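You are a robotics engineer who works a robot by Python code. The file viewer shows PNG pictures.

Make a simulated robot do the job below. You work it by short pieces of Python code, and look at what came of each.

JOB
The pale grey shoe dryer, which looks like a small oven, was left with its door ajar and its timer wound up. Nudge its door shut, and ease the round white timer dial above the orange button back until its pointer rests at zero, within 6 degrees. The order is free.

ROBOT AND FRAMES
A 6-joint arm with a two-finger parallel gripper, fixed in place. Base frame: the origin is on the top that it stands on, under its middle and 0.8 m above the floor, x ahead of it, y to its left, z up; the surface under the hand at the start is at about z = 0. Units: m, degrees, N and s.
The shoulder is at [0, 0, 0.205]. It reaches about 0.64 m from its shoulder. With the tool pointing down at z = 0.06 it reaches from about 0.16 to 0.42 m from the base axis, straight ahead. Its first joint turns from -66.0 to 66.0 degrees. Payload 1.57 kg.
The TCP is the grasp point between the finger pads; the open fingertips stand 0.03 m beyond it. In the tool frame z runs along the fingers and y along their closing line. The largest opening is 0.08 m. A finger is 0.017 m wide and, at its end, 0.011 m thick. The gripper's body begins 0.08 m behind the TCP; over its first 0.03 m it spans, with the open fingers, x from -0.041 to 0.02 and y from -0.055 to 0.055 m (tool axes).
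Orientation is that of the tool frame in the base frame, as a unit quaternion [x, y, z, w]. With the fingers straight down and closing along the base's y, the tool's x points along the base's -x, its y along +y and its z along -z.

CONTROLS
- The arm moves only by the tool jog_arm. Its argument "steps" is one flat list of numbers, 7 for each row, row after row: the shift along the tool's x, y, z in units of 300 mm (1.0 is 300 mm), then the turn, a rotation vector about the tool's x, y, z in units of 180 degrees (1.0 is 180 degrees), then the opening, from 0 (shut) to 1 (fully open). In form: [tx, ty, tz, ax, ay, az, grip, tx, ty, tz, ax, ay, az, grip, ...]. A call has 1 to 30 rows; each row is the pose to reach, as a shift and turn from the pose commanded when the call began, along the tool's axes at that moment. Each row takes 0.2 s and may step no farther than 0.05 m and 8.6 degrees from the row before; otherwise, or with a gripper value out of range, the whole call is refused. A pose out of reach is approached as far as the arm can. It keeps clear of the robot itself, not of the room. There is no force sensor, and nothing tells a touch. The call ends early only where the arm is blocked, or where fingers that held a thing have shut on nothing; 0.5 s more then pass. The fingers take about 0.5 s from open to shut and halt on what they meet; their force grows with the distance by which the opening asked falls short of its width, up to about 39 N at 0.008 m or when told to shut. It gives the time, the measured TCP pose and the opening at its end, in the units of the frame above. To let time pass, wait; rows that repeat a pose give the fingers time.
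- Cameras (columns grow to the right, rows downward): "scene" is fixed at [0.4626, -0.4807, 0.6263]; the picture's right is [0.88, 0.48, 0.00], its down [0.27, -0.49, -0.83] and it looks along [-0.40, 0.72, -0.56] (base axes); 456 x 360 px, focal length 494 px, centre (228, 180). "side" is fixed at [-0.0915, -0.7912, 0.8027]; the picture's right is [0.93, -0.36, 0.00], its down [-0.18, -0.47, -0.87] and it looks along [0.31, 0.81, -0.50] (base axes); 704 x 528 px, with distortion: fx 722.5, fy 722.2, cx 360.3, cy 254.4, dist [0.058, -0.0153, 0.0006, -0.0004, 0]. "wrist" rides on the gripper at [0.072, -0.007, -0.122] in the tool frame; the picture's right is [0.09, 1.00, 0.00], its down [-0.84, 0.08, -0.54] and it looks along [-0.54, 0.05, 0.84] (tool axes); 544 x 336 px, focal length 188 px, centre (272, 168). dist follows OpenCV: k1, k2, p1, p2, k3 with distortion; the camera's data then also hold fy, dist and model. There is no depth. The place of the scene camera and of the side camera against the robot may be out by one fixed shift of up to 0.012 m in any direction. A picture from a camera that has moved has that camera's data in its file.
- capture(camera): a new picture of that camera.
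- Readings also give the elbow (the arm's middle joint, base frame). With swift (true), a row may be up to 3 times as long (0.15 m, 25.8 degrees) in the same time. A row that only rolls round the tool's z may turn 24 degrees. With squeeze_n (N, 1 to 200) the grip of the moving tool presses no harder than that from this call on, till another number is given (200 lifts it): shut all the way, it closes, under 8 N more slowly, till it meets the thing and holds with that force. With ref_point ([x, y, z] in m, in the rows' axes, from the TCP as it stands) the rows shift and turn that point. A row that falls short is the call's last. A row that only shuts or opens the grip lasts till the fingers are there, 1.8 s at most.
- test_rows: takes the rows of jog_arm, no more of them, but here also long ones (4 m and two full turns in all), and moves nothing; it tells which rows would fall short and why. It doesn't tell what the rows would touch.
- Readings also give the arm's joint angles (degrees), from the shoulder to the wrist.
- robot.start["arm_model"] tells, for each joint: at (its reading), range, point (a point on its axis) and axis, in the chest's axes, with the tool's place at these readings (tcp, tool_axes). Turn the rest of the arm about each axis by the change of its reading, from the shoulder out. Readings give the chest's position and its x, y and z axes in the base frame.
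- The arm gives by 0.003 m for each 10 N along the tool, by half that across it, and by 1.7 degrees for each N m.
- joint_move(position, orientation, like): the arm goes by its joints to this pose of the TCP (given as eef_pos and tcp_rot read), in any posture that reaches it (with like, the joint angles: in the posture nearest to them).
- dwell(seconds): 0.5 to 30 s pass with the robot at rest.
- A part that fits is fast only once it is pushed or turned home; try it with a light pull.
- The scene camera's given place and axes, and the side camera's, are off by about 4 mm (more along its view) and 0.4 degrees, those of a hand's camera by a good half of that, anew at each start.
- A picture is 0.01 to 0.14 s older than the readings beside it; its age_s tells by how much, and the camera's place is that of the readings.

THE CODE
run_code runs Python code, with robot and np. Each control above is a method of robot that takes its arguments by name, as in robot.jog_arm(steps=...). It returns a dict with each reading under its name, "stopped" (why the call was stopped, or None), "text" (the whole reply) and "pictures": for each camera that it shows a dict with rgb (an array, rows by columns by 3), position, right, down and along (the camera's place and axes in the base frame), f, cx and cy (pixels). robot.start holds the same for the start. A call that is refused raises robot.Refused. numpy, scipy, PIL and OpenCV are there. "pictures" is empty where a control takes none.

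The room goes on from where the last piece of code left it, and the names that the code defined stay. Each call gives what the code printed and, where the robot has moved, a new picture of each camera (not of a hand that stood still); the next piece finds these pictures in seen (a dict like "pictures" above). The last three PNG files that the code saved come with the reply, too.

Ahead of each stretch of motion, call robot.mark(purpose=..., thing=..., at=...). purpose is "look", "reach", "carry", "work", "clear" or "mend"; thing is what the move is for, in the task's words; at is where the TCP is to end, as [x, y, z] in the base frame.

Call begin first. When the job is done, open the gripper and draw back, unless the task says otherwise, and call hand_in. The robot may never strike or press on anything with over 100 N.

Request:
begin()

```text
The code runs in /workdir/runs/start0.
clock: 0.0
eef_pos: [0.2175, 0.0715, 0.2707]
tcp_rot: [-0.001, 1.0, 0.001, 0.001]
width: 0.0801
joint angles: [-28.0, 3.9, 0.0, 76.5, 0.0, 99.5, 27.9]
elbow: [0.0333, 0.0181, 0.4319]
chest position: [0.0002, -0.0005, 0.2046]
chest axes: [[1.0, 0.0004, 0.0], [-0.0004, 1.0, 0.0], [0.0, 0.0, 1.0]]
at 0 s; pictures: scene, wrist, side
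```

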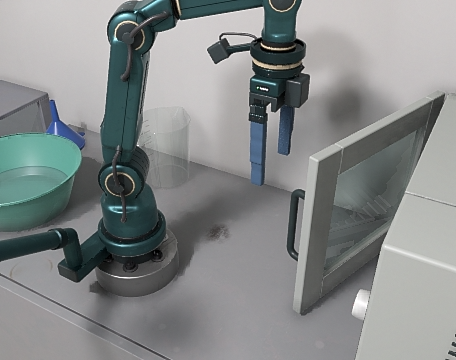

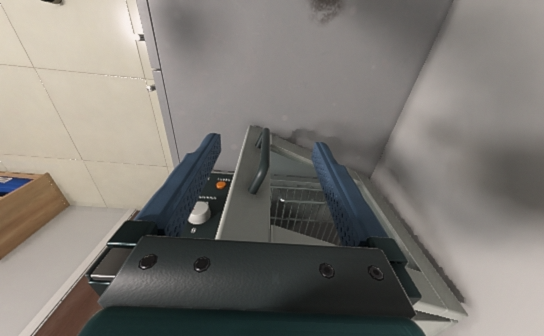

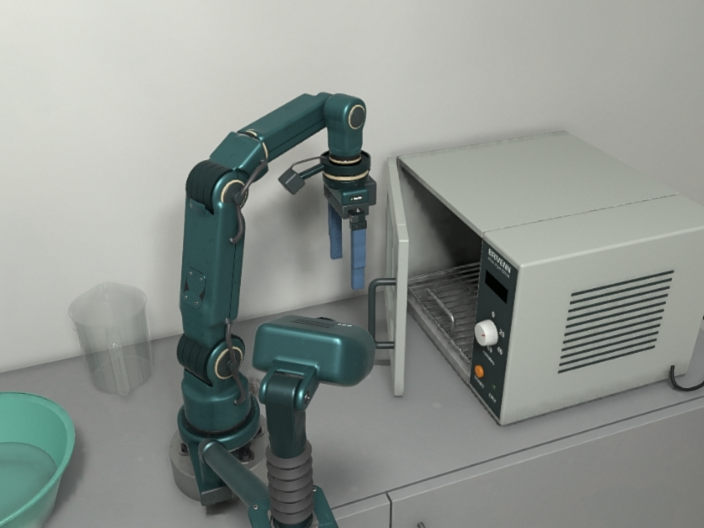

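```python
from PIL import Image
import cv2
S=robot.start
print(S.keys())
print(S['arm_model'])
for k,p in S['pictures'].items():
    print(k,{a:b for a,b in p.items() if a!='rgb'})
def up(p,name,box=None,s=3):
    im=Image.fromarray(p['rgb'])
    if box: im=im.crop(box)
    im=im.resize((int(im.width*s),int(im.height*s)),Image.LANCZOS); im.save(name)
up(S['pictures']['side'],'a.png',(340,110,704,450),3.5)
up(S['pictures']['scene'],'b.png',None,3)
up(S['pictures']['wrist'],'c.png',None,3)
```

```text
dict_keys(['stopped', 'text', 'clock', 'eef_pos', 'tcp_rot', 'width', 'joint angles', 'elbow', 'chest position', 'chest axes', 'pictures', 'arm_model'])
{'at': [-27.98, 3.9, 0.0, 76.51, 0.05, 99.49, 27.89], 'range': [[-64.0, 64.0], [-84.0, 118.0], [0.0, 0.0], [2.0, 147.0], [-164.0, 164.0], [-115.0, 115.0], [-172.0, 172.0]], 'point': [[0.0, 0.0, -0.105], [0.0, 0.0, 0.0], [0.0041, 0.0022, 0.0679], [0.0343, 0.0182, 0.2247], [0.0847, 0.045, 0.2581], [0.218, 0.0701, 0.28], [0.2181, 0.0702, 0.221]], 'axis': [[0.0, 0.0, -1.0], [-0.4692, 0.8831, 0.0], [0.0, 0.0, 0.0], [-0.4692, 0.8831, 0.0], [0.8708, 0.4626, 0.1667], [-0.4693, 0.883, 0.0008], [0.0013, 0.0016, -1.0]], 'slides': [False, False, False, False, False, False, False], 'tcp': [0.2183, 0.0704, 0.066], 'tool_axes': [[-1.0, -0.0017, -0.0013], [-0.0017, 1.0, 0.0016], [0.0013, 0.0016, -1.0]]}
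scene {'position': array([ 0.4626, -0.4807,  0.6263]), 'right': array([0.8771, 0.4803, 0.    ]), 'down': array([ 0.2709, -0.4948, -0.8257]), 'along': array([-0.3966,  0.7242, -0.5641]), 'f': 494.5, 'cx': 228.0, 'cy': 180.0, 'age_s': 0.104}
wrist {'position': array([0.1465, 0.063 , 0.3928]), 'right': array([-0.0946,  0.9956,  0.0017]), 'down': array([0.8357, 0.0785, 0.5436]), 'along': array([ 0.541 ,  0.0528, -0.8394]), 'f': 187.7, 'cx': 272.0, 'cy': 168.0, 'age_s': 0.134}
side {'position': array([-0.0915, -0.7912,  0.8027]), 'right': array([ 0.9339, -0.3576,  0.    ]), 'down': array([-0.1792, -0.4681, -0.8653]), 'along': array([ 0.3094,  0.8081, -0.5012]), 'f': 722.5, 'cx': 360.3, 'cy': 254.4, 'fy': 722.2, 'dist': array([ 0.058 , -0.0153,  0.0006, -0.0004,  0.    ]), 'model': 'radial', 'age_s': 0.132}
at 0 s; pictures: a.png, b.png, c.png
```

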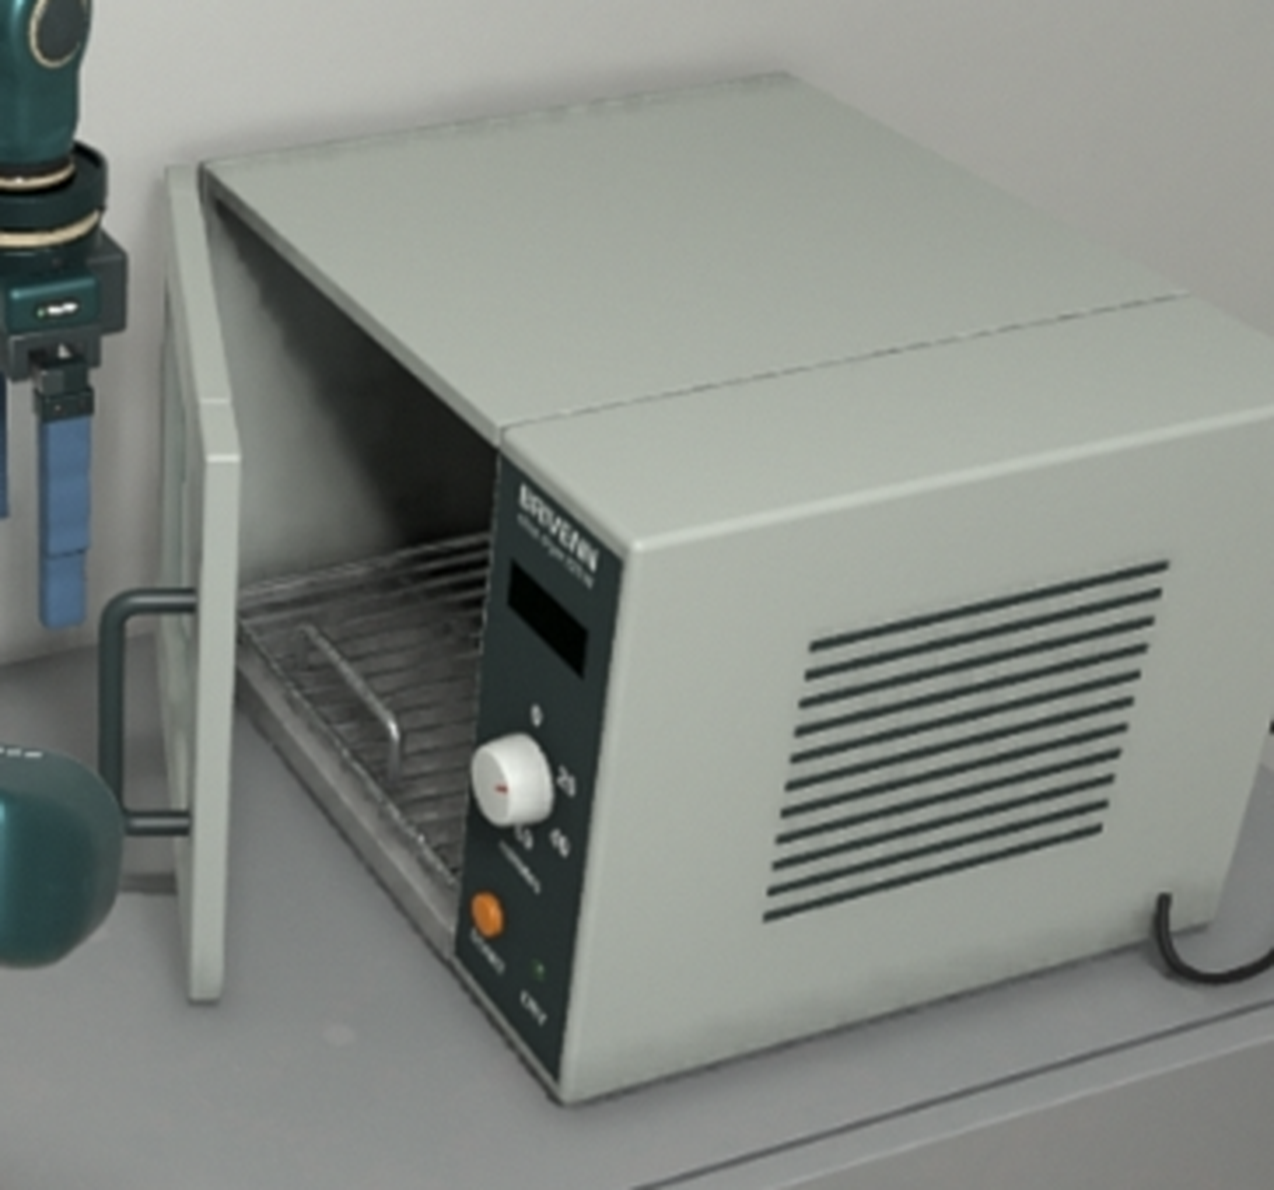

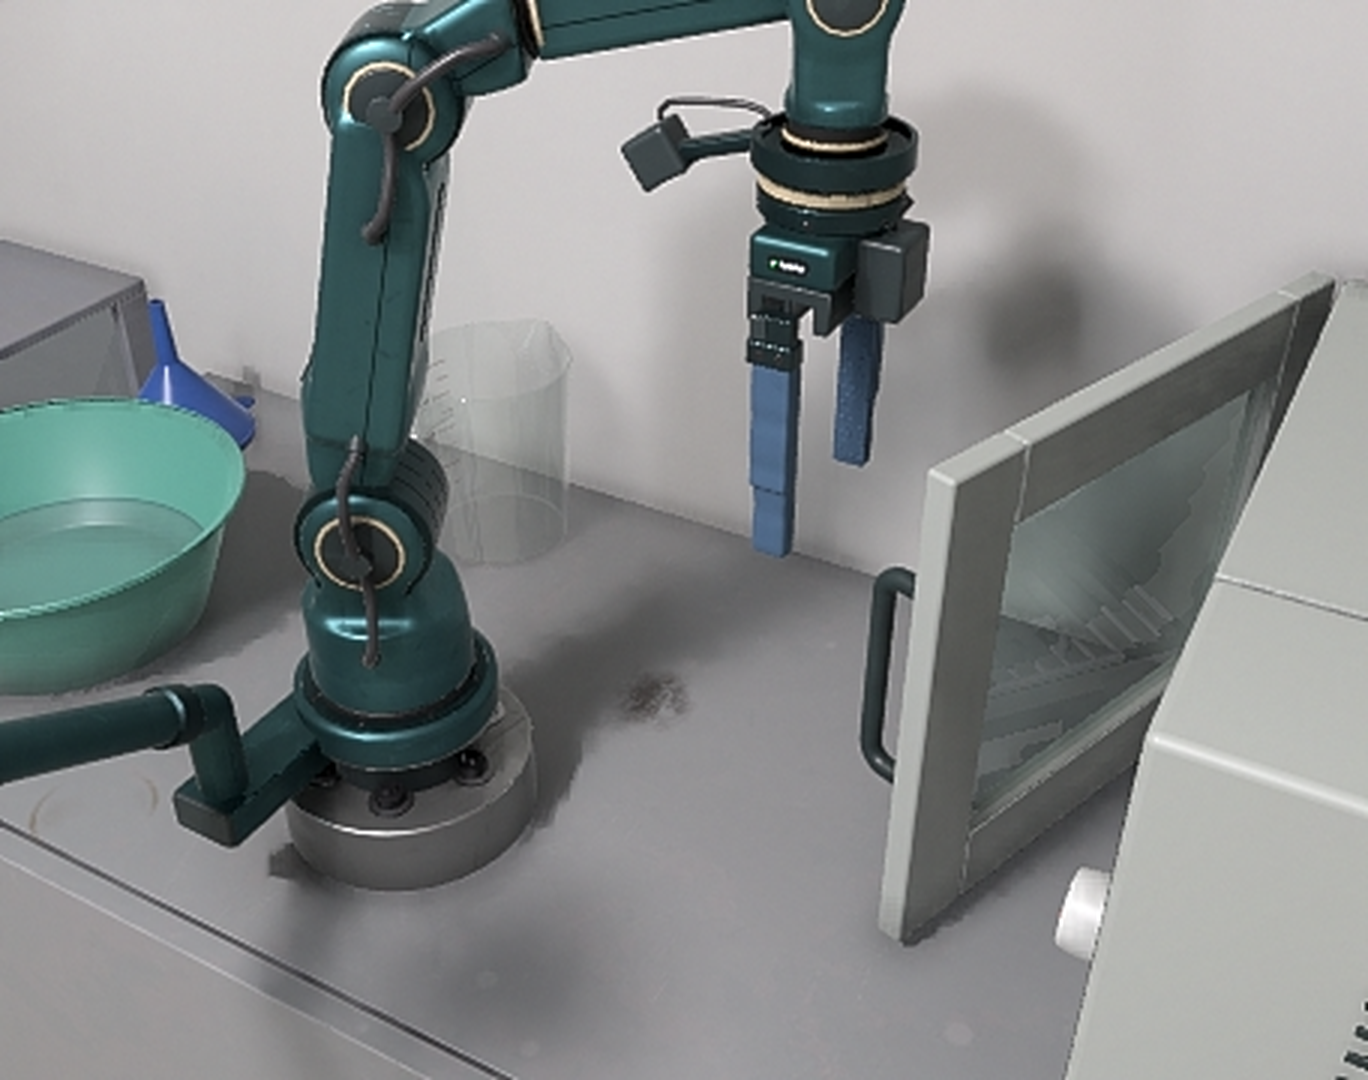

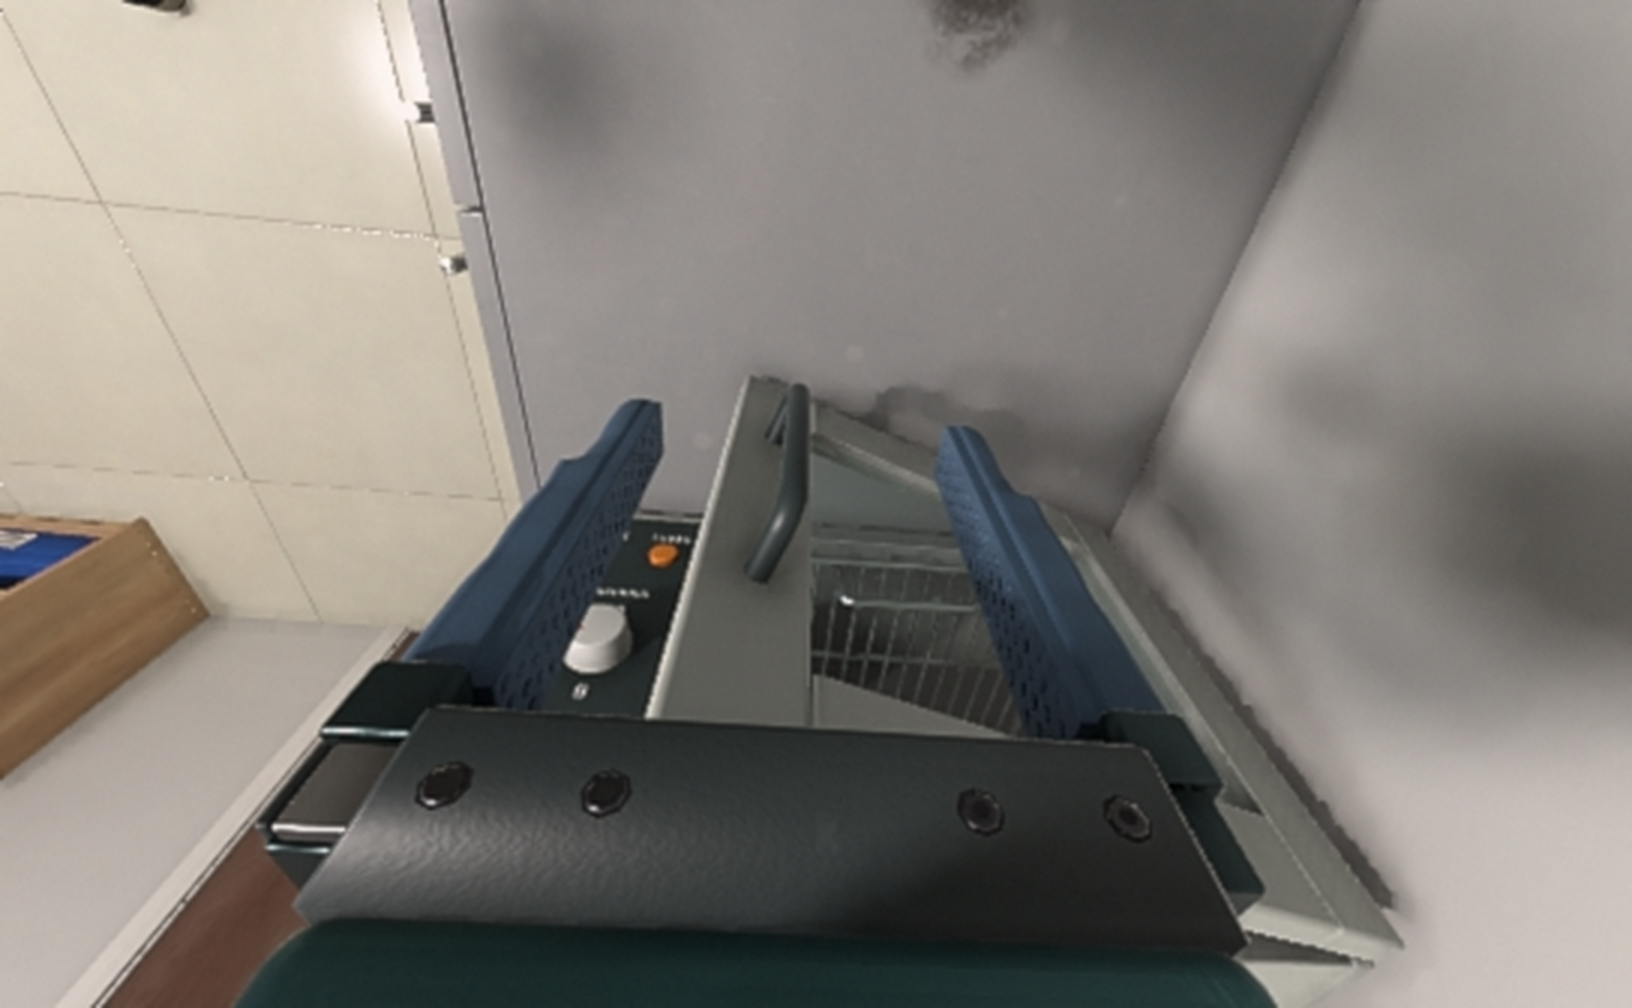

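```python
from scipy.spatial.transform import Rotation as R
np.set_printoptions(precision=4,suppress=True)
def ray(p,u,v):
    if 'dist' in p:
        K=np.array([[p['f'],0,p['cx']],[0,p['fy'],p['cy']],[0,0,1]])
        x,y=cv2.undistortPoints(np.array([[[u,v]]],float),K,np.array(p['dist']))[0,0]
    else:
        x=(u-p['cx'])/p['f'];y=(v-p['cy'])/p['f']
    d=p['along']+x*p['right']+y*p['down']
    return np.array(p['position']),d/np.linalg.norm(d)
def proj(p,X):
    d=np.array(X)-p['position'];z=d@p['along'];x=d@p['right']/z;y=d@p['down']/z
    if 'dist' in p:
        k1,k2,p1,p2,k3=p['dist'];r2=x*x+y*y;s=1+k1*r2+k2*r2**2+k3*r2**3
        x,y=x*s+2*p1*x*y+p2*(r2+2*x*x),y*s+p1*(r2+2*y*y)+2*p2*x*y
        return np.array([p['f']*x+p['cx'],p['fy']*y+p['cy']])
    return np.array([p['f']*x+p['cx'],p['f']*y+p['cy']])
def tri(*rs):
    A=np.zeros((3,3));b=np.zeros(3)
    for o,d in rs:
        M=np.eye(3)-np.outer(d,d);A+=M;b+=M@o
    X=np.linalg.solve(A,b)
    return X,[round(float(np.linalg.norm(np.cross(X-o,d))),4) for o,d in rs]
def onz(r,z):
    o,d=r;return o+d*(z-o[2])/d[2]
P=S['pictures'];sd,sc,wr=P['side'],P['scene'],P['wrist']
A=lambda u,v:ray(sd,340+u/3.5,110+v/3.5)
B=lambda u,v:ray(sc,u/3,v/3)
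C=lambda u,v:ray(wr,u/3,v/3)
print('door top outer free',tri(A(208,458),B(930,470)))
print('door top inner free',tri(A(240,458),B(957,480)))
print('door bot outer free',tri(A(190,1000),B(879,930),C(750,377)))
print('door bot inner free',tri(A(219,1000),B(903,941)))
print('door top outer hinge',tri(A(166,167),B(1312,272),C(1402,943)))
print('body top front right',tri(A(632,548),B(1150,738)))
print('body top seam',tri(A(503,432),B(1217,577)))
print('body top left',tri(A(205,165),B(1340,282)))
print('body bot front right',onz(A(562,1103),0))
print('body bot back right',onz(A(1212,925),0))
print('dial face',tri(A(492,785),C(600,625)))
print('dial face',tri(A(492,785),C(600,625),B(1066,908)))
print('button',tri(A(483,915),C(662,553)))
print('zero',tri(A(537,715),C(580,690)))
print('finger tip -y',tri(A(62,628),B(772,555)), 'finger +y',tri(ray(sd,336,258),B(850,463)))
up(sd,'a.png',(460,295,524,415),10)
up(wr,'b.png',(175,165,245,245),12)
```

```text
door top outer free (array([0.2928, 0.0518, 0.2891]), [0.0008, 0.0008])
door top inner free (array([0.306 , 0.049 , 0.2888]), [0.0001, 0.0001])
door bot outer free (array([0.291 , 0.035 , 0.0104]), [0.0063, 0.0065, 0.0044])
door bot inner free (array([ 0.3066,  0.0515, -0.008 ]), [0.0005, 0.0005])
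door top outer hinge (array([0.3999, 0.335 , 0.2948]), [0.0068, 0.0034, 0.004])
body top front right (array([ 0.4198, -0.0733,  0.2881]), [0.001, 0.001])
body top seam (array([0.4195, 0.0291, 0.2893]), [0.0, 0.0])
body top left (array([0.4178, 0.3418, 0.2896]), [0.0014, 0.0014])
body bot front right [ 0.4185 -0.0747  0.    ]
body bot back right [ 0.7779 -0.0772  0.    ]
dial face (array([ 0.3899, -0.0379,  0.1587]), [0.0011, 0.0011])
dial face (array([ 0.3949, -0.0368,  0.1554]), [0.0043, 0.0026, 0.0043])
button (array([ 0.4022, -0.0226,  0.0733]), [0.0016, 0.0016])
zero (array([ 0.4066, -0.04  ,  0.1917]), [0.0005, 0.0005])
finger tip -y (array([0.2237, 0.0421, 0.2267]), [0.0005, 0.0005]) finger +y (array([0.223 , 0.1361, 0.2279]), [0.0014, 0.0014])
at 0 s; pictures: a.png, b.png
```

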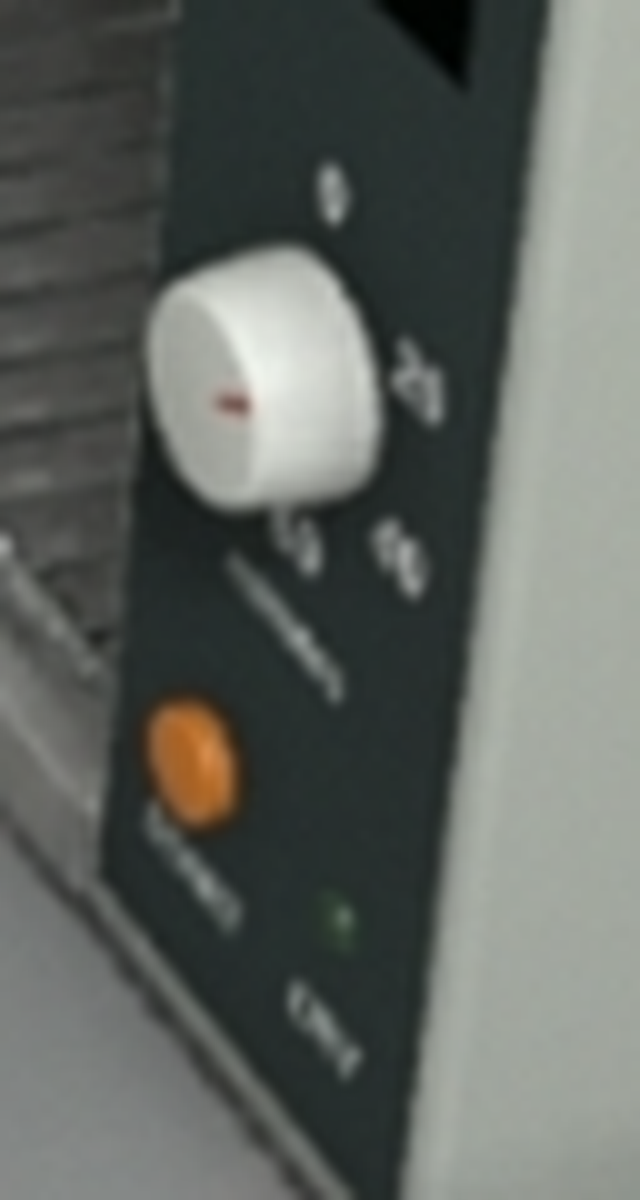

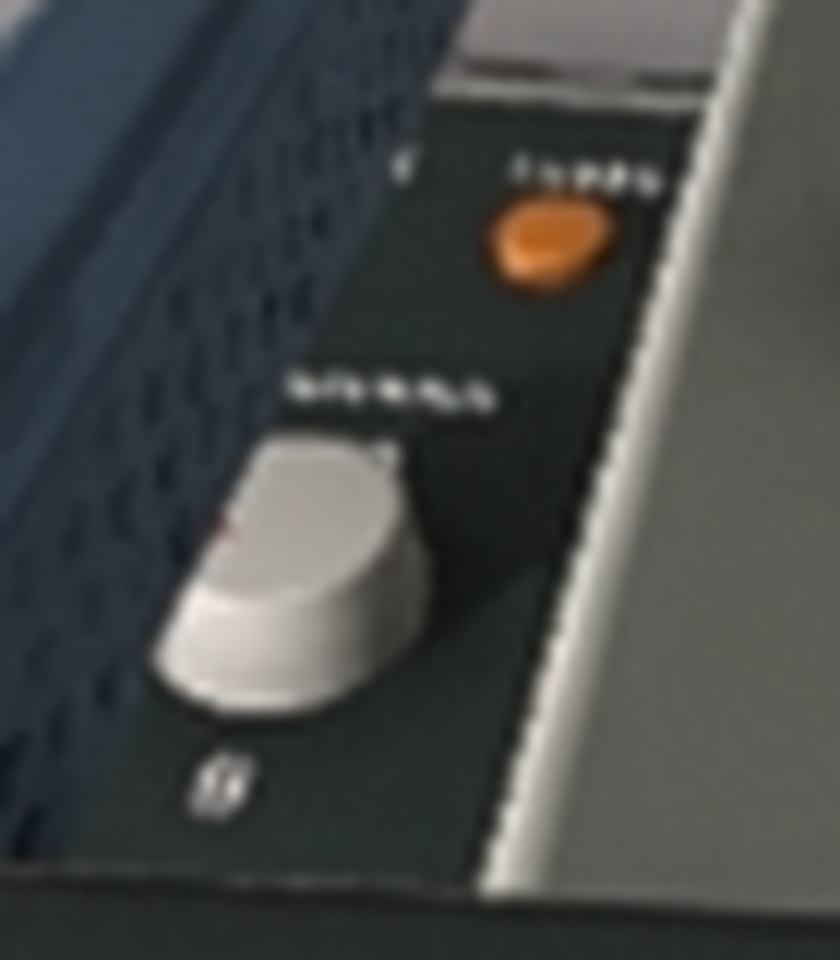

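```python
from scipy.optimize import least_squares
AM=S['arm_model'];CH=np.array([0,0,0.205])
def fk(q,allp=False):
    Rm=np.eye(3);t=np.zeros(3);pts=[]
    for i in range(7):
        ax=np.array(AM['axis'][i]);p=np.array(AM['point'][i])
        pts.append(Rm@p+t+CH)
        if np.linalg.norm(ax)<.5: continue
        r=R.from_rotvec(ax/np.linalg.norm(ax)*np.radians(q[i]-AM['at'][i])).as_matrix()
        t=t+Rm@(p-r@p);Rm=Rm@r
    T=R.from_matrix(np.array(AM['tool_axes']).T).as_matrix()
    out=(Rm@np.array(AM['tcp'])+t+CH,Rm@T)
    return out+(np.array(pts),) if allp else out
idx=[0,1,3,4,5,6]
def ik(p,Rt,q0):
    def full(x):
        q=np.zeros(7);q[idx]=x;return q
    def f(x):
        a,b=fk(full(x));return np.r_[(a-p)*1000,np.degrees(R.from_matrix(b@Rt.T).as_rotvec())*3,(x-np.array(q0)[idx])*1e-3]
    lo=np.array(AM['range'])[idx,0];hi=np.array(AM['range'])[idx,1]
    s=least_squares(f,np.clip(np.array(q0,float)[idx],lo+.01,hi-.01),bounds=(lo,hi))
    return full(s.x),np.linalg.norm(s.fun[:6])
RD=np.diag([-1.,1,-1])
def ori(tilt,yaw=0,roll=0):
    # tilt: degrees below the horizontal; roll about base x
    return R.from_euler('x',roll,degrees=True).as_matrix()@R.from_euler('z',yaw,degrees=True).as_matrix()@R.from_euler('y',-(90-tilt),degrees=True).as_matrix()@RD
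print(fk(S['joint angles']))
for tilt in (0,10,15,20,25,30):
  for roll in (32,0,-32):
    Rt=ori(tilt,0,roll)
    o=[]
    for x in (0.404,0.375):
        q,e=ik(np.array([x,-0.04,0.16])-Rt[:,2]*0.028,Rt,[0,20,0,140,0,-50,0]);o.append((np.round(q).tolist(),round(e,1)))
    print(tilt,roll,o)
def grid(p,name,box,s,step=10):
    from PIL import ImageDraw
    im=Image.fromarray(p['rgb']).crop(box);im=im.resize((im.width*s,im.height*s),Image.BICUBIC);d=ImageDraw.Draw(im)
    im.save(name)
up(sd,'a.png',(320,140,440,300),7)
up(sc,'b.png',(235,80,355,200),9)
```

```text
(array([0.2183, 0.0703, 0.2711]), array([[-1.    , -0.0017,  0.0017],
       [-0.0017,  1.    ,  0.0008],
       [-0.0017,  0.0008, -1.    ]]))
0 32 [([-0.0, 43.0, 0.0, 147.0, 0.0, -100.0, 32.0], np.float64(0.0)), ([-5.0, 52.0, 0.0, 147.0, 8.0, -112.0, 35.0], np.float64(23.0))]
0 0 [([-0.0, 43.0, 0.0, 147.0, 0.0, -100.0, 0.0], np.float64(0.0)), ([-5.0, 52.0, 0.0, 147.0, 8.0, -112.0, 3.0], np.float64(23.0))]
0 -32 [([-0.0, 43.0, 0.0, 147.0, 0.0, -100.0, -32.0], np.float64(0.0)), ([-5.0, 52.0, 0.0, 147.0, 8.0, -112.0, -29.0], np.float64(23.0))]
10 32 [([8.0, 31.0, 0.0, 147.0, -13.0, -79.0, 33.0], np.float64(3.8)), ([13.0, 30.0, 0.0, 147.0, -20.0, -77.0, 34.0], np.float64(31.9))]
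10 0 [([-0.0, 29.0, 0.0, 147.0, 0.0, -75.0, -0.0], np.float64(1.6)), ([-6.0, 24.0, 0.0, 147.0, 10.0, -68.0, -2.0], np.float64(28.1))]
10 -32 [([-8.0, 31.0, 0.0, 146.0, 13.0, -78.0, -33.0], np.float64(0.0)), ([-14.0, 29.0, 0.0, 147.0, 24.0, -77.0, -35.0], np.float64(20.9))]
15 32 [([11.0, 25.0, 0.0, 147.0, -20.0, -70.0, 36.0], np.float64(0.0)), ([18.0, 22.0, 0.0, 147.0, -31.0, -65.0, 39.0], np.float64(26.0))]
15 0 [([-0.0, 22.0, 0.0, 146.0, 0.0, -63.0, -0.0], np.float64(0.0)), ([-4.0, 15.0, 0.0, 147.0, 8.0, -54.0, -3.0], np.float64(20.7))]
15 -32 [([-11.0, 25.0, 0.0, 143.0, 20.0, -66.0, -37.0], np.float64(0.0)), ([-15.0, 21.0, 0.0, 147.0, 27.0, -65.0, -39.0], np.float64(12.2))]
20 32 [([15.0, 21.0, 0.0, 145.0, -29.0, -61.0, 40.0], np.float64(0.0)), ([21.0, 18.0, 0.0, 147.0, -38.0, -59.0, 44.0], np.float64(17.6))]
20 0 [([-0.0, 17.0, 0.0, 143.0, 0.0, -50.0, -0.0], np.float64(0.0)), ([-2.0, 10.0, 0.0, 147.0, 5.0, -45.0, -3.0], np.float64(11.3))]
20 -32 [([-13.0, 20.0, 0.0, 139.0, 28.0, -55.0, -44.0], np.float64(0.0)), ([-16.0, 17.0, 0.0, 147.0, 30.0, -59.0, -42.0], np.float64(1.4))]
25 32 [([18.0, 19.0, 0.0, 142.0, -38.0, -53.0, 47.0], np.float64(0.0)), ([23.0, 15.0, 0.0, 147.0, -45.0, -54.0, 49.0], np.float64(8.0))]
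25 0 [([-0.0, 13.0, 0.0, 139.0, 0.0, -37.0, -0.0], np.float64(0.0)), ([-0.0, 7.0, 0.0, 147.0, 1.0, -39.0, -0.0], np.float64(1.0))]
25 -32 [([-14.0, 17.0, 0.0, 133.0, 39.0, -44.0, -54.0], np.float64(0.0)), ([-17.0, 12.0, 0.0, 142.0, 40.0, -48.0, -52.0], np.float64(0.0))]
30 32 [([21.0, 17.0, 0.0, 138.0, -50.0, -47.0, 57.0], np.float64(0.0)), ([25.0, 12.0, 0.0, 146.0, -52.0, -50.0, 55.0], np.float64(0.0))]
30 0 [([-0.0, 10.0, 0.0, 134.0, 0.0, -24.0, -0.0], np.float64(0.0)), ([-0.0, 4.0, 0.0, 143.0, 0.0, -27.0, -0.0], np.float64(0.0))]
30 -32 [([-14.0, 15.0, 0.0, 126.0, 54.0, -35.0, -70.0], np.float64(0.0)), ([-17.0, 9.0, 0.0, 135.0, 54.0, -38.0, -67.0], np.float64(0.0))]
at 0 s; pictures: a.png, b.png
```

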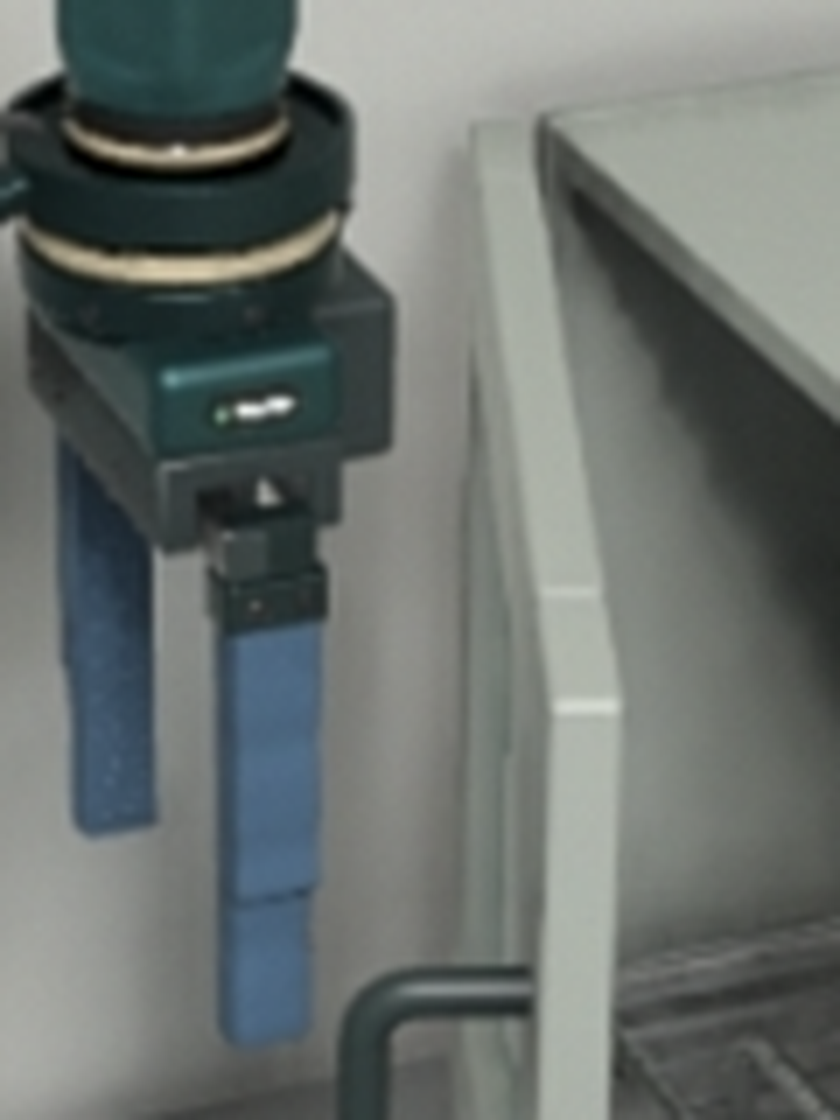

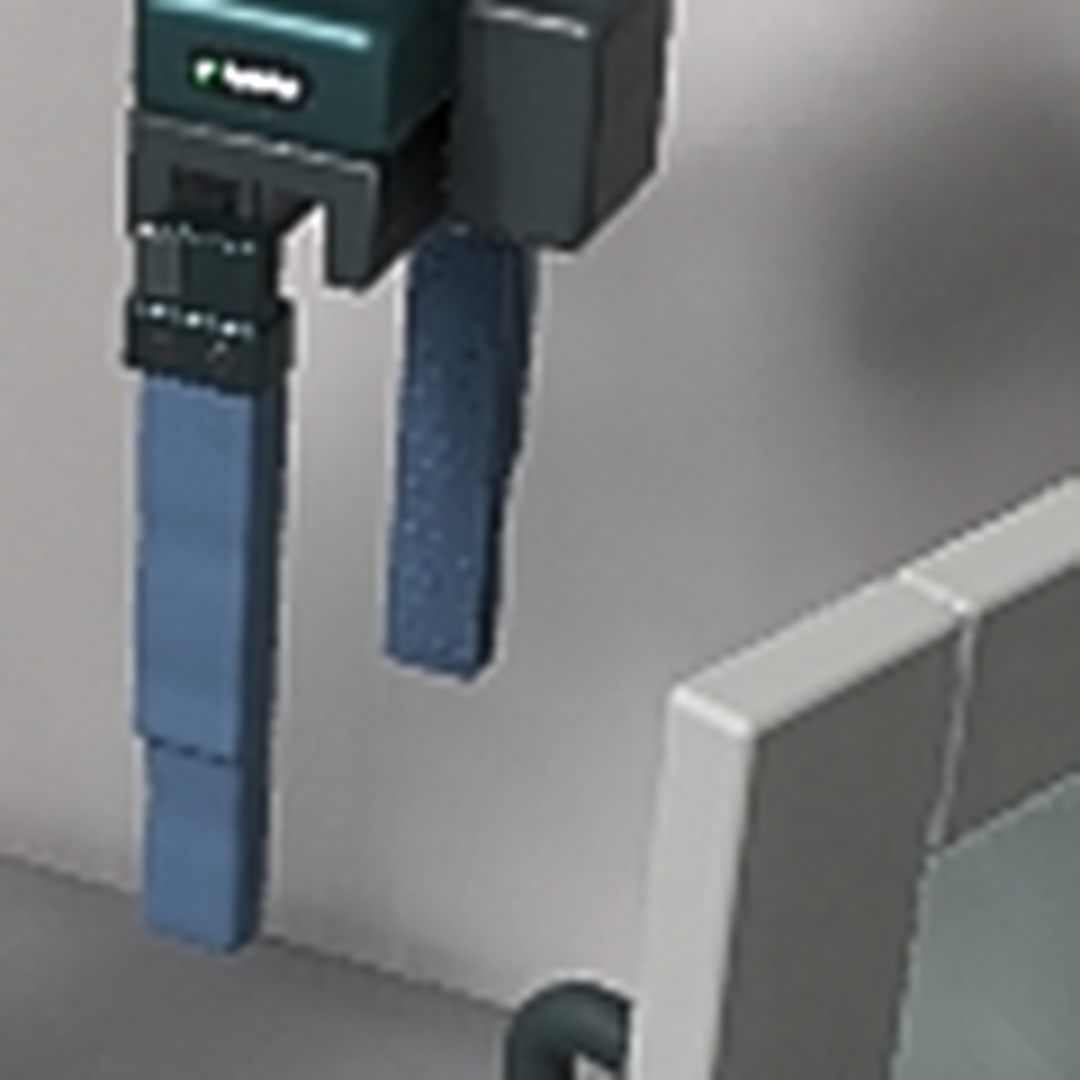

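```python
def pose(r): return np.array(r['eef_pos']),R.from_quat(r['tcp_rot']).as_matrix()
def adj(p,dp,dr):
    q=dict(p);M=R.from_rotvec(np.radians(dr)).as_matrix()
    q['position']=p['position']+dp
    for k in('right','down','along'):q[k]=M@p[k]
    return q
p0,R0=pose(S)
views={'w0':(wr,R0)}
a7=lambda u,v:(320+u/7,140+v/7); b9=lambda u,v:(235+u/9,80+v/9)
a35=lambda u,v:(340+u/3.5,110+v/3.5); t3=lambda u,v:(u/3,v/3)
a10=lambda u,v:(460+u/10,295+v/10); c12=lambda u,v:(175+u/12,165+v/12)
known=[('sd',p0+R0@[0,-.051,.03],a7(268,1048)),('sd',p0+R0@[0,.04,.03],a7(120,832)),
       ('sc',p0+R0@[0,-.051,.03],b9(190,943)),('sc',p0+R0@[0,.04,.03],b9(432,672)),
       ('w0',p0+R0@[.0085,-.04,.03],t3(657,402)),('w0',p0+R0@[.0085,.04,.03],t3(948,427))]
for c,X,uv in known: print(c,proj({'sd':sd,'sc':sc,'w0':wr}[c],X),uv)
obs={'dto':[('sd',a7(555,706)),('sc',b9(672,692))],
 'dti':[('sd',a7(620,704)),('sc',b9(752,730))],
 'dso':[('sd',a7(541,594)),('sc',b9(900,572))],
 'dsi':[('sd',a7(602,590)),('sc',b9(970,610))],
 'dho':[('sd',a7(473,122)),('sc',t3(1312,272)),('w0',t3(1402,943))],
 'btl':[('sd',a7(547,118)),('sc',t3(1340,282)),('w0',t3(1372,963))],
 'dbo':[('sd',a35(190,1000)),('sc',t3(879,930)),('w0',t3(750,377))],
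 'btr':[('sd',a35(632,548)),('sc',t3(1150,738))],
 'bts':[('sd',a35(503,432)),('sc',t3(1217,577))],
 'dial':[('sd',a10(203,396)),('w0',c12(292,520))],
 'btn':[('sd',a10(183,768)),('w0',c12(556,228))],
 'zero':[('sd',a10(333,194)),('w0',c12(221,785))],
 'stain':[('sc',t3(655,697)),('w0',t3(975,10))],
 'spot':[('sd',a35(338,1033)),('sc',t3(958,1033)),('w0',t3(702,440))],
}
def bundle():
    names=list(obs)
    def cams(x):
        c={'sd':adj(sd,x[0:3]+x[3:6],x[6:9]),'sc':adj(sc,x[0:3]+x[9:12],x[12:15])}
        for k,(p,Rt) in views.items(): c[k]=adj(p,Rt@x[15:18],Rt@x[18:21])
        return c
    sig=np.r_[[.007]*3,[.004]*3,[.4]*3,[.004]*3,[.4]*3,[.0025]*3,[.25]*3]
    def f(x):
        c=cams(x);r=list(x[:21]/sig)
        for k,X,uv in known:r+=list((proj(c[k],X)-uv)/(1.2 if k[0]=='w' else .6))
        for i,n in enumerate(names):
            X=x[21+3*i:24+3*i]
            for k,uv in obs[n]:r+=list((proj(c[k],X)-uv)/(3 if n=='stain' else .6))
            if n in('stain','spot'):r.append(X[2]/.002)
        return np.array(r)
    c=cams(np.zeros(21))
    x0=np.r_[np.zeros(21),np.concatenate([tri(*[ray(c[k],*uv) for k,uv in obs[n]])[0] for n in names])]
    s=least_squares(f,x0,x_scale=np.r_[sig,[.003]*(3*len(names))])
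    cov=np.linalg.inv(s.jac.T@s.jac);sdv=np.sqrt(np.diag(cov))
    print('cost',s.cost,len(s.fun)-len(x0),'max',np.abs(s.fun).max());print(s.x[:21].reshape(-1,3))
    pts={n:s.x[21+3*i:24+3*i] for i,n in enumerate(names)}
    for i,n in enumerate(names):print(n,pts[n],sdv[21+3*i:24+3*i])
    return cams(s.x),pts,s.x[:21]
cam,pts,cx=bundle()
print('handle top root',tri(ray(cam['sd'],*a7(535,987)),ray(cam['w0'],*t3(758,575))))
print(onz(ray(cam['sd'],*a35(562,1103)),0))
```

```text
sd [359.209  290.0512] (358.2857142857143, 289.7142857142857)
sd [337.9254 259.8028] (337.14285714285717, 258.8571428571429)
sc [246.9125 182.9891] (256.1111111111111, 184.77777777777777)
sc [274.1964 152.6486] (283.0, 154.66666666666669)
w0 [227.9994 129.4522] (219.0, 134.0)
w0 [320.2575 137.5277] (316.0, 142.33333333333334)
cost 17.746931317367324 36 max 2.3803033036769015
[[-0.0015 -0.0037  0.0024]
 [ 0.0036  0.0024 -0.0013]
 [-0.0929  0.0653  0.0883]
 [-0.0041 -0.0036  0.0021]
 [ 0.0259  0.0705  0.3815]
 [ 0.003   0.0046  0.0023]
 [-0.0957  0.0714  0.0415]]
dto [0.2856 0.0347 0.2986] [0.0009 0.002  0.0014]
dti [0.2988 0.0316 0.298 ] [0.0009 0.002  0.0015]
dso [0.3029 0.0823 0.2985] [0.0009 0.0021 0.0015]
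dsi [0.3153 0.0777 0.2986] [0.0009 0.0022 0.0015]
dho [0.3913 0.3283 0.2971] [0.0018 0.0028 0.0016]
btl [0.4072 0.3238 0.2984] [0.0018 0.0028 0.0015]
dbo [0.2857 0.0354 0.0088] [0.0012 0.0014 0.0019]
btr [ 0.4117 -0.0862  0.2964] [0.0014 0.0024 0.0019]
bts [0.4108 0.0139 0.2985] [0.0013 0.0024 0.0017]
dial [ 0.3914 -0.0356  0.1532] [0.0015 0.0013 0.0015]
btn [ 0.4056 -0.0179  0.0643] [0.0018 0.0016 0.002 ]
zero [ 0.4093 -0.0367  0.1861] [0.0016 0.0013 0.0014]
stain [0.0785 0.1484 0.0001] [0.0033 0.0043 0.002 ]
spot [ 0.3443 -0.0004  0.    ] [0.0013 0.0014 0.0015]
handle top root (array([0.2934, 0.0587, 0.2145]), [0.0004, 0.0004])
[ 0.4182 -0.077   0.    ]
at 0 s; pictures: none, as the robot has not moved
```

```python
cmd=[p0.copy(),R0.copy()]
def rows(path):
    o=[]
    for p,Rt,g in path:
        o+=list(cmd[1].T@(p-cmd[0])/.3)+list(R.from_matrix(cmd[1].T@Rt).as_rotvec()/np.pi)+[float(np.clip(g,0,1))]
    return [float(v) for v in o]
def check(path,q):
    pp,RR=cmd
    for p,Rt,g in path:
        q,e=ik(p,Rt,q)
        print(p,'tip',p+Rt[:,2]*.03,np.round(q)[idx],round(e,1),'step',round(np.linalg.norm(p-pp),3),round(np.degrees(R.from_matrix(RR.T@Rt).magnitude()),1),round(g,2));pp,RR=p,Rt
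    print(robot.test_rows(steps=rows(path))['text'])
def go(path,**k):
    global last
    last=robot.jog_arm(steps=rows(path),**k)
    cmd[0],cmd[1]=path[-1][0].copy(),path[-1][1].copy()
    p,Rt=pose(last);print(last['text']);print('stopped',last['stopped'],'err',p-cmd[0],np.degrees(R.from_matrix(Rt@cmd[1].T).as_rotvec()))
    return last
ss=lambda t:(lambda t:t*t*(3-2*t))(np.clip(t,0,1))
EDGE=np.array([-.0085,0,.03])
e0=p0+R0@EDGE;e1=np.array([.276,.064,.265])
path=[]
N=8
for i in range(1,N+1):
    s=ss(i/N);Rt=ori(90-35*s);path.append((e0+(e1-e0)*s-Rt@EDGE,Rt,1-ss(i/6)))
check(path,S['joint angles'])
print(ik(np.array([.397,.039,.265])-ori(55)@EDGE,ori(55),[-20,10,0,90,-20,40,30]))
```

```text
[0.2189 0.0713 0.2715] tip [0.2197 0.0713 0.2415] [-29.   3.  78.  -1.  98.  29.] 0.0 step 0.002 1.4 0.93
[0.2225 0.0704 0.2736] tip [0.2254 0.0704 0.2437] [-30.  -0.  81.  -3.  94.  30.] 0.0 step 0.004 4.0 0.74
[0.2278 0.0692 0.2762] tip [0.2335 0.0692 0.2468] [-32.  -4.  86.  -6.  88.  32.] 0.0 step 0.006 5.6 0.5
[0.2339 0.0678 0.2789] tip [0.2429 0.0678 0.2503] [-34.  -9.  93. -10.  81.  35.] 0.0 step 0.007 6.4 0.26
[0.2403 0.0664 0.2813] tip [0.2524 0.0664 0.2539] [-37. -13.  99. -15.  75.  38.] 0.0 step 0.007 6.4 0.07
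[0.246  0.0652 0.2831] tip [0.2608 0.0652 0.257 ] [-39. -17. 106. -20.  68.  43.] 0.0 step 0.006 5.6 0.0
[0.2502 0.0643 0.2843] tip [0.2668 0.0643 0.2593] [-41. -19. 110. -24.  64.  46.] 0.0 step 0.004 4.0 0.0
[0.2518 0.064  0.2847] tip [0.269  0.064  0.2601] [-41. -20. 112. -25.  63.  48.] 0.0 step 0.002 1.5 0.0
every row is in reach
(array([-17.848 ,   8.629 ,   0.    ,  80.6678, -12.0154,  57.6049,
        21.2827]), np.float64(2.5972542572739017e-05))
at 0 s; pictures: scene, wrist, side
```

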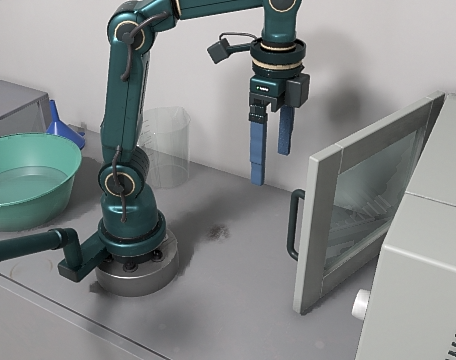

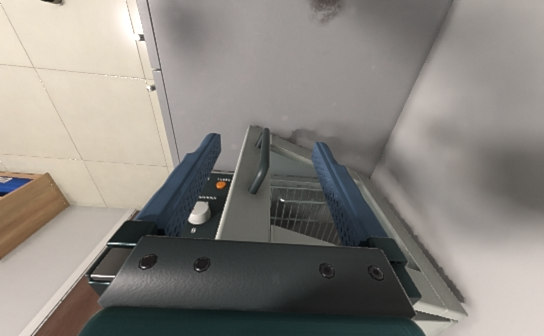

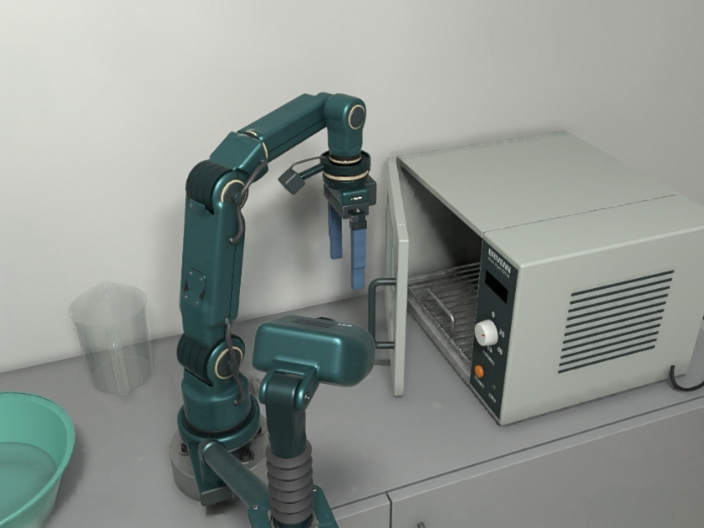

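```python
path=[];N=6
for i in range(1,N+1):
    s=ss(i/N);Rt=ori(90-25*s);path.append((e0+(e1-e0)*s-Rt@EDGE,Rt,1-ss(i/5)))
robot.mark(purpose='reach',thing='shoe dryer door',at=path[-1][0].tolist())
r1=go(path)
```

```text
clock: 1.6
eef_pos: [0.2565, 0.0649, 0.2888]
tcp_rot: [-0.002, 0.976, 0.0, 0.217]
width: 0.0
joint angles: [-33.8, -10.0, 0.0, 94.8, -14.3, 74.5, 35.0]
elbow: [-0.0169, -0.0083, 0.4314]
joints allow a turn about the tool's z of: [130.0, -200.0]
chest position: [0.0002, -0.0005, 0.2046]
chest axes: [[1.0, 0.0, 0.0], [0.0, 1.0, 0.0], [0.0, 0.0, 1.0]]
stopped None err [0.0009 0.0009 0.0002] [-0.0496 -0.07    0.2238]
at 2 s; pictures: scene, wrist, side
```

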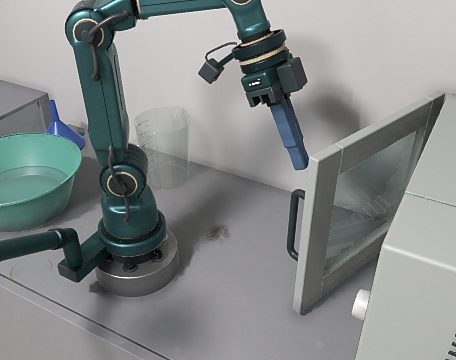

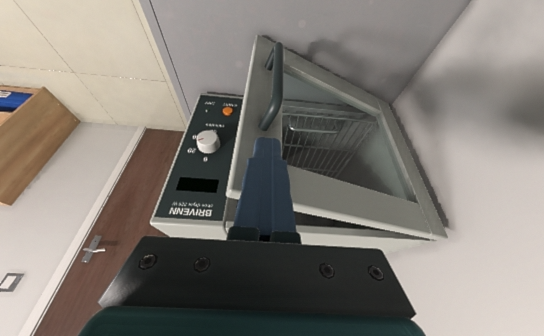

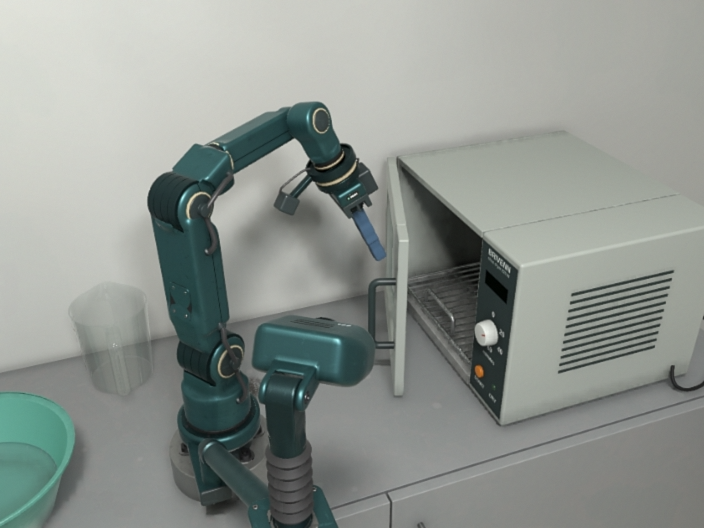

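```python
s1=dict(seen);p1,R1=pose(r1)
up(s1['wrist'],'a.png',(140,25,300,245),6)
up(s1['wrist'],'b.png',(360,80,470,250),6)
up(s1['side'],'c.png',(350,210,420,290),10)
print(proj(cam['sd'],p1+R1@[0,-.011,.03]),proj(cam['sc'],p1+R1@[0,-.011,.03]))
```

```text
[383.2897 258.9035] [301.1134 170.3616]
at 2 s; pictures: a.png, b.png, c.png
```

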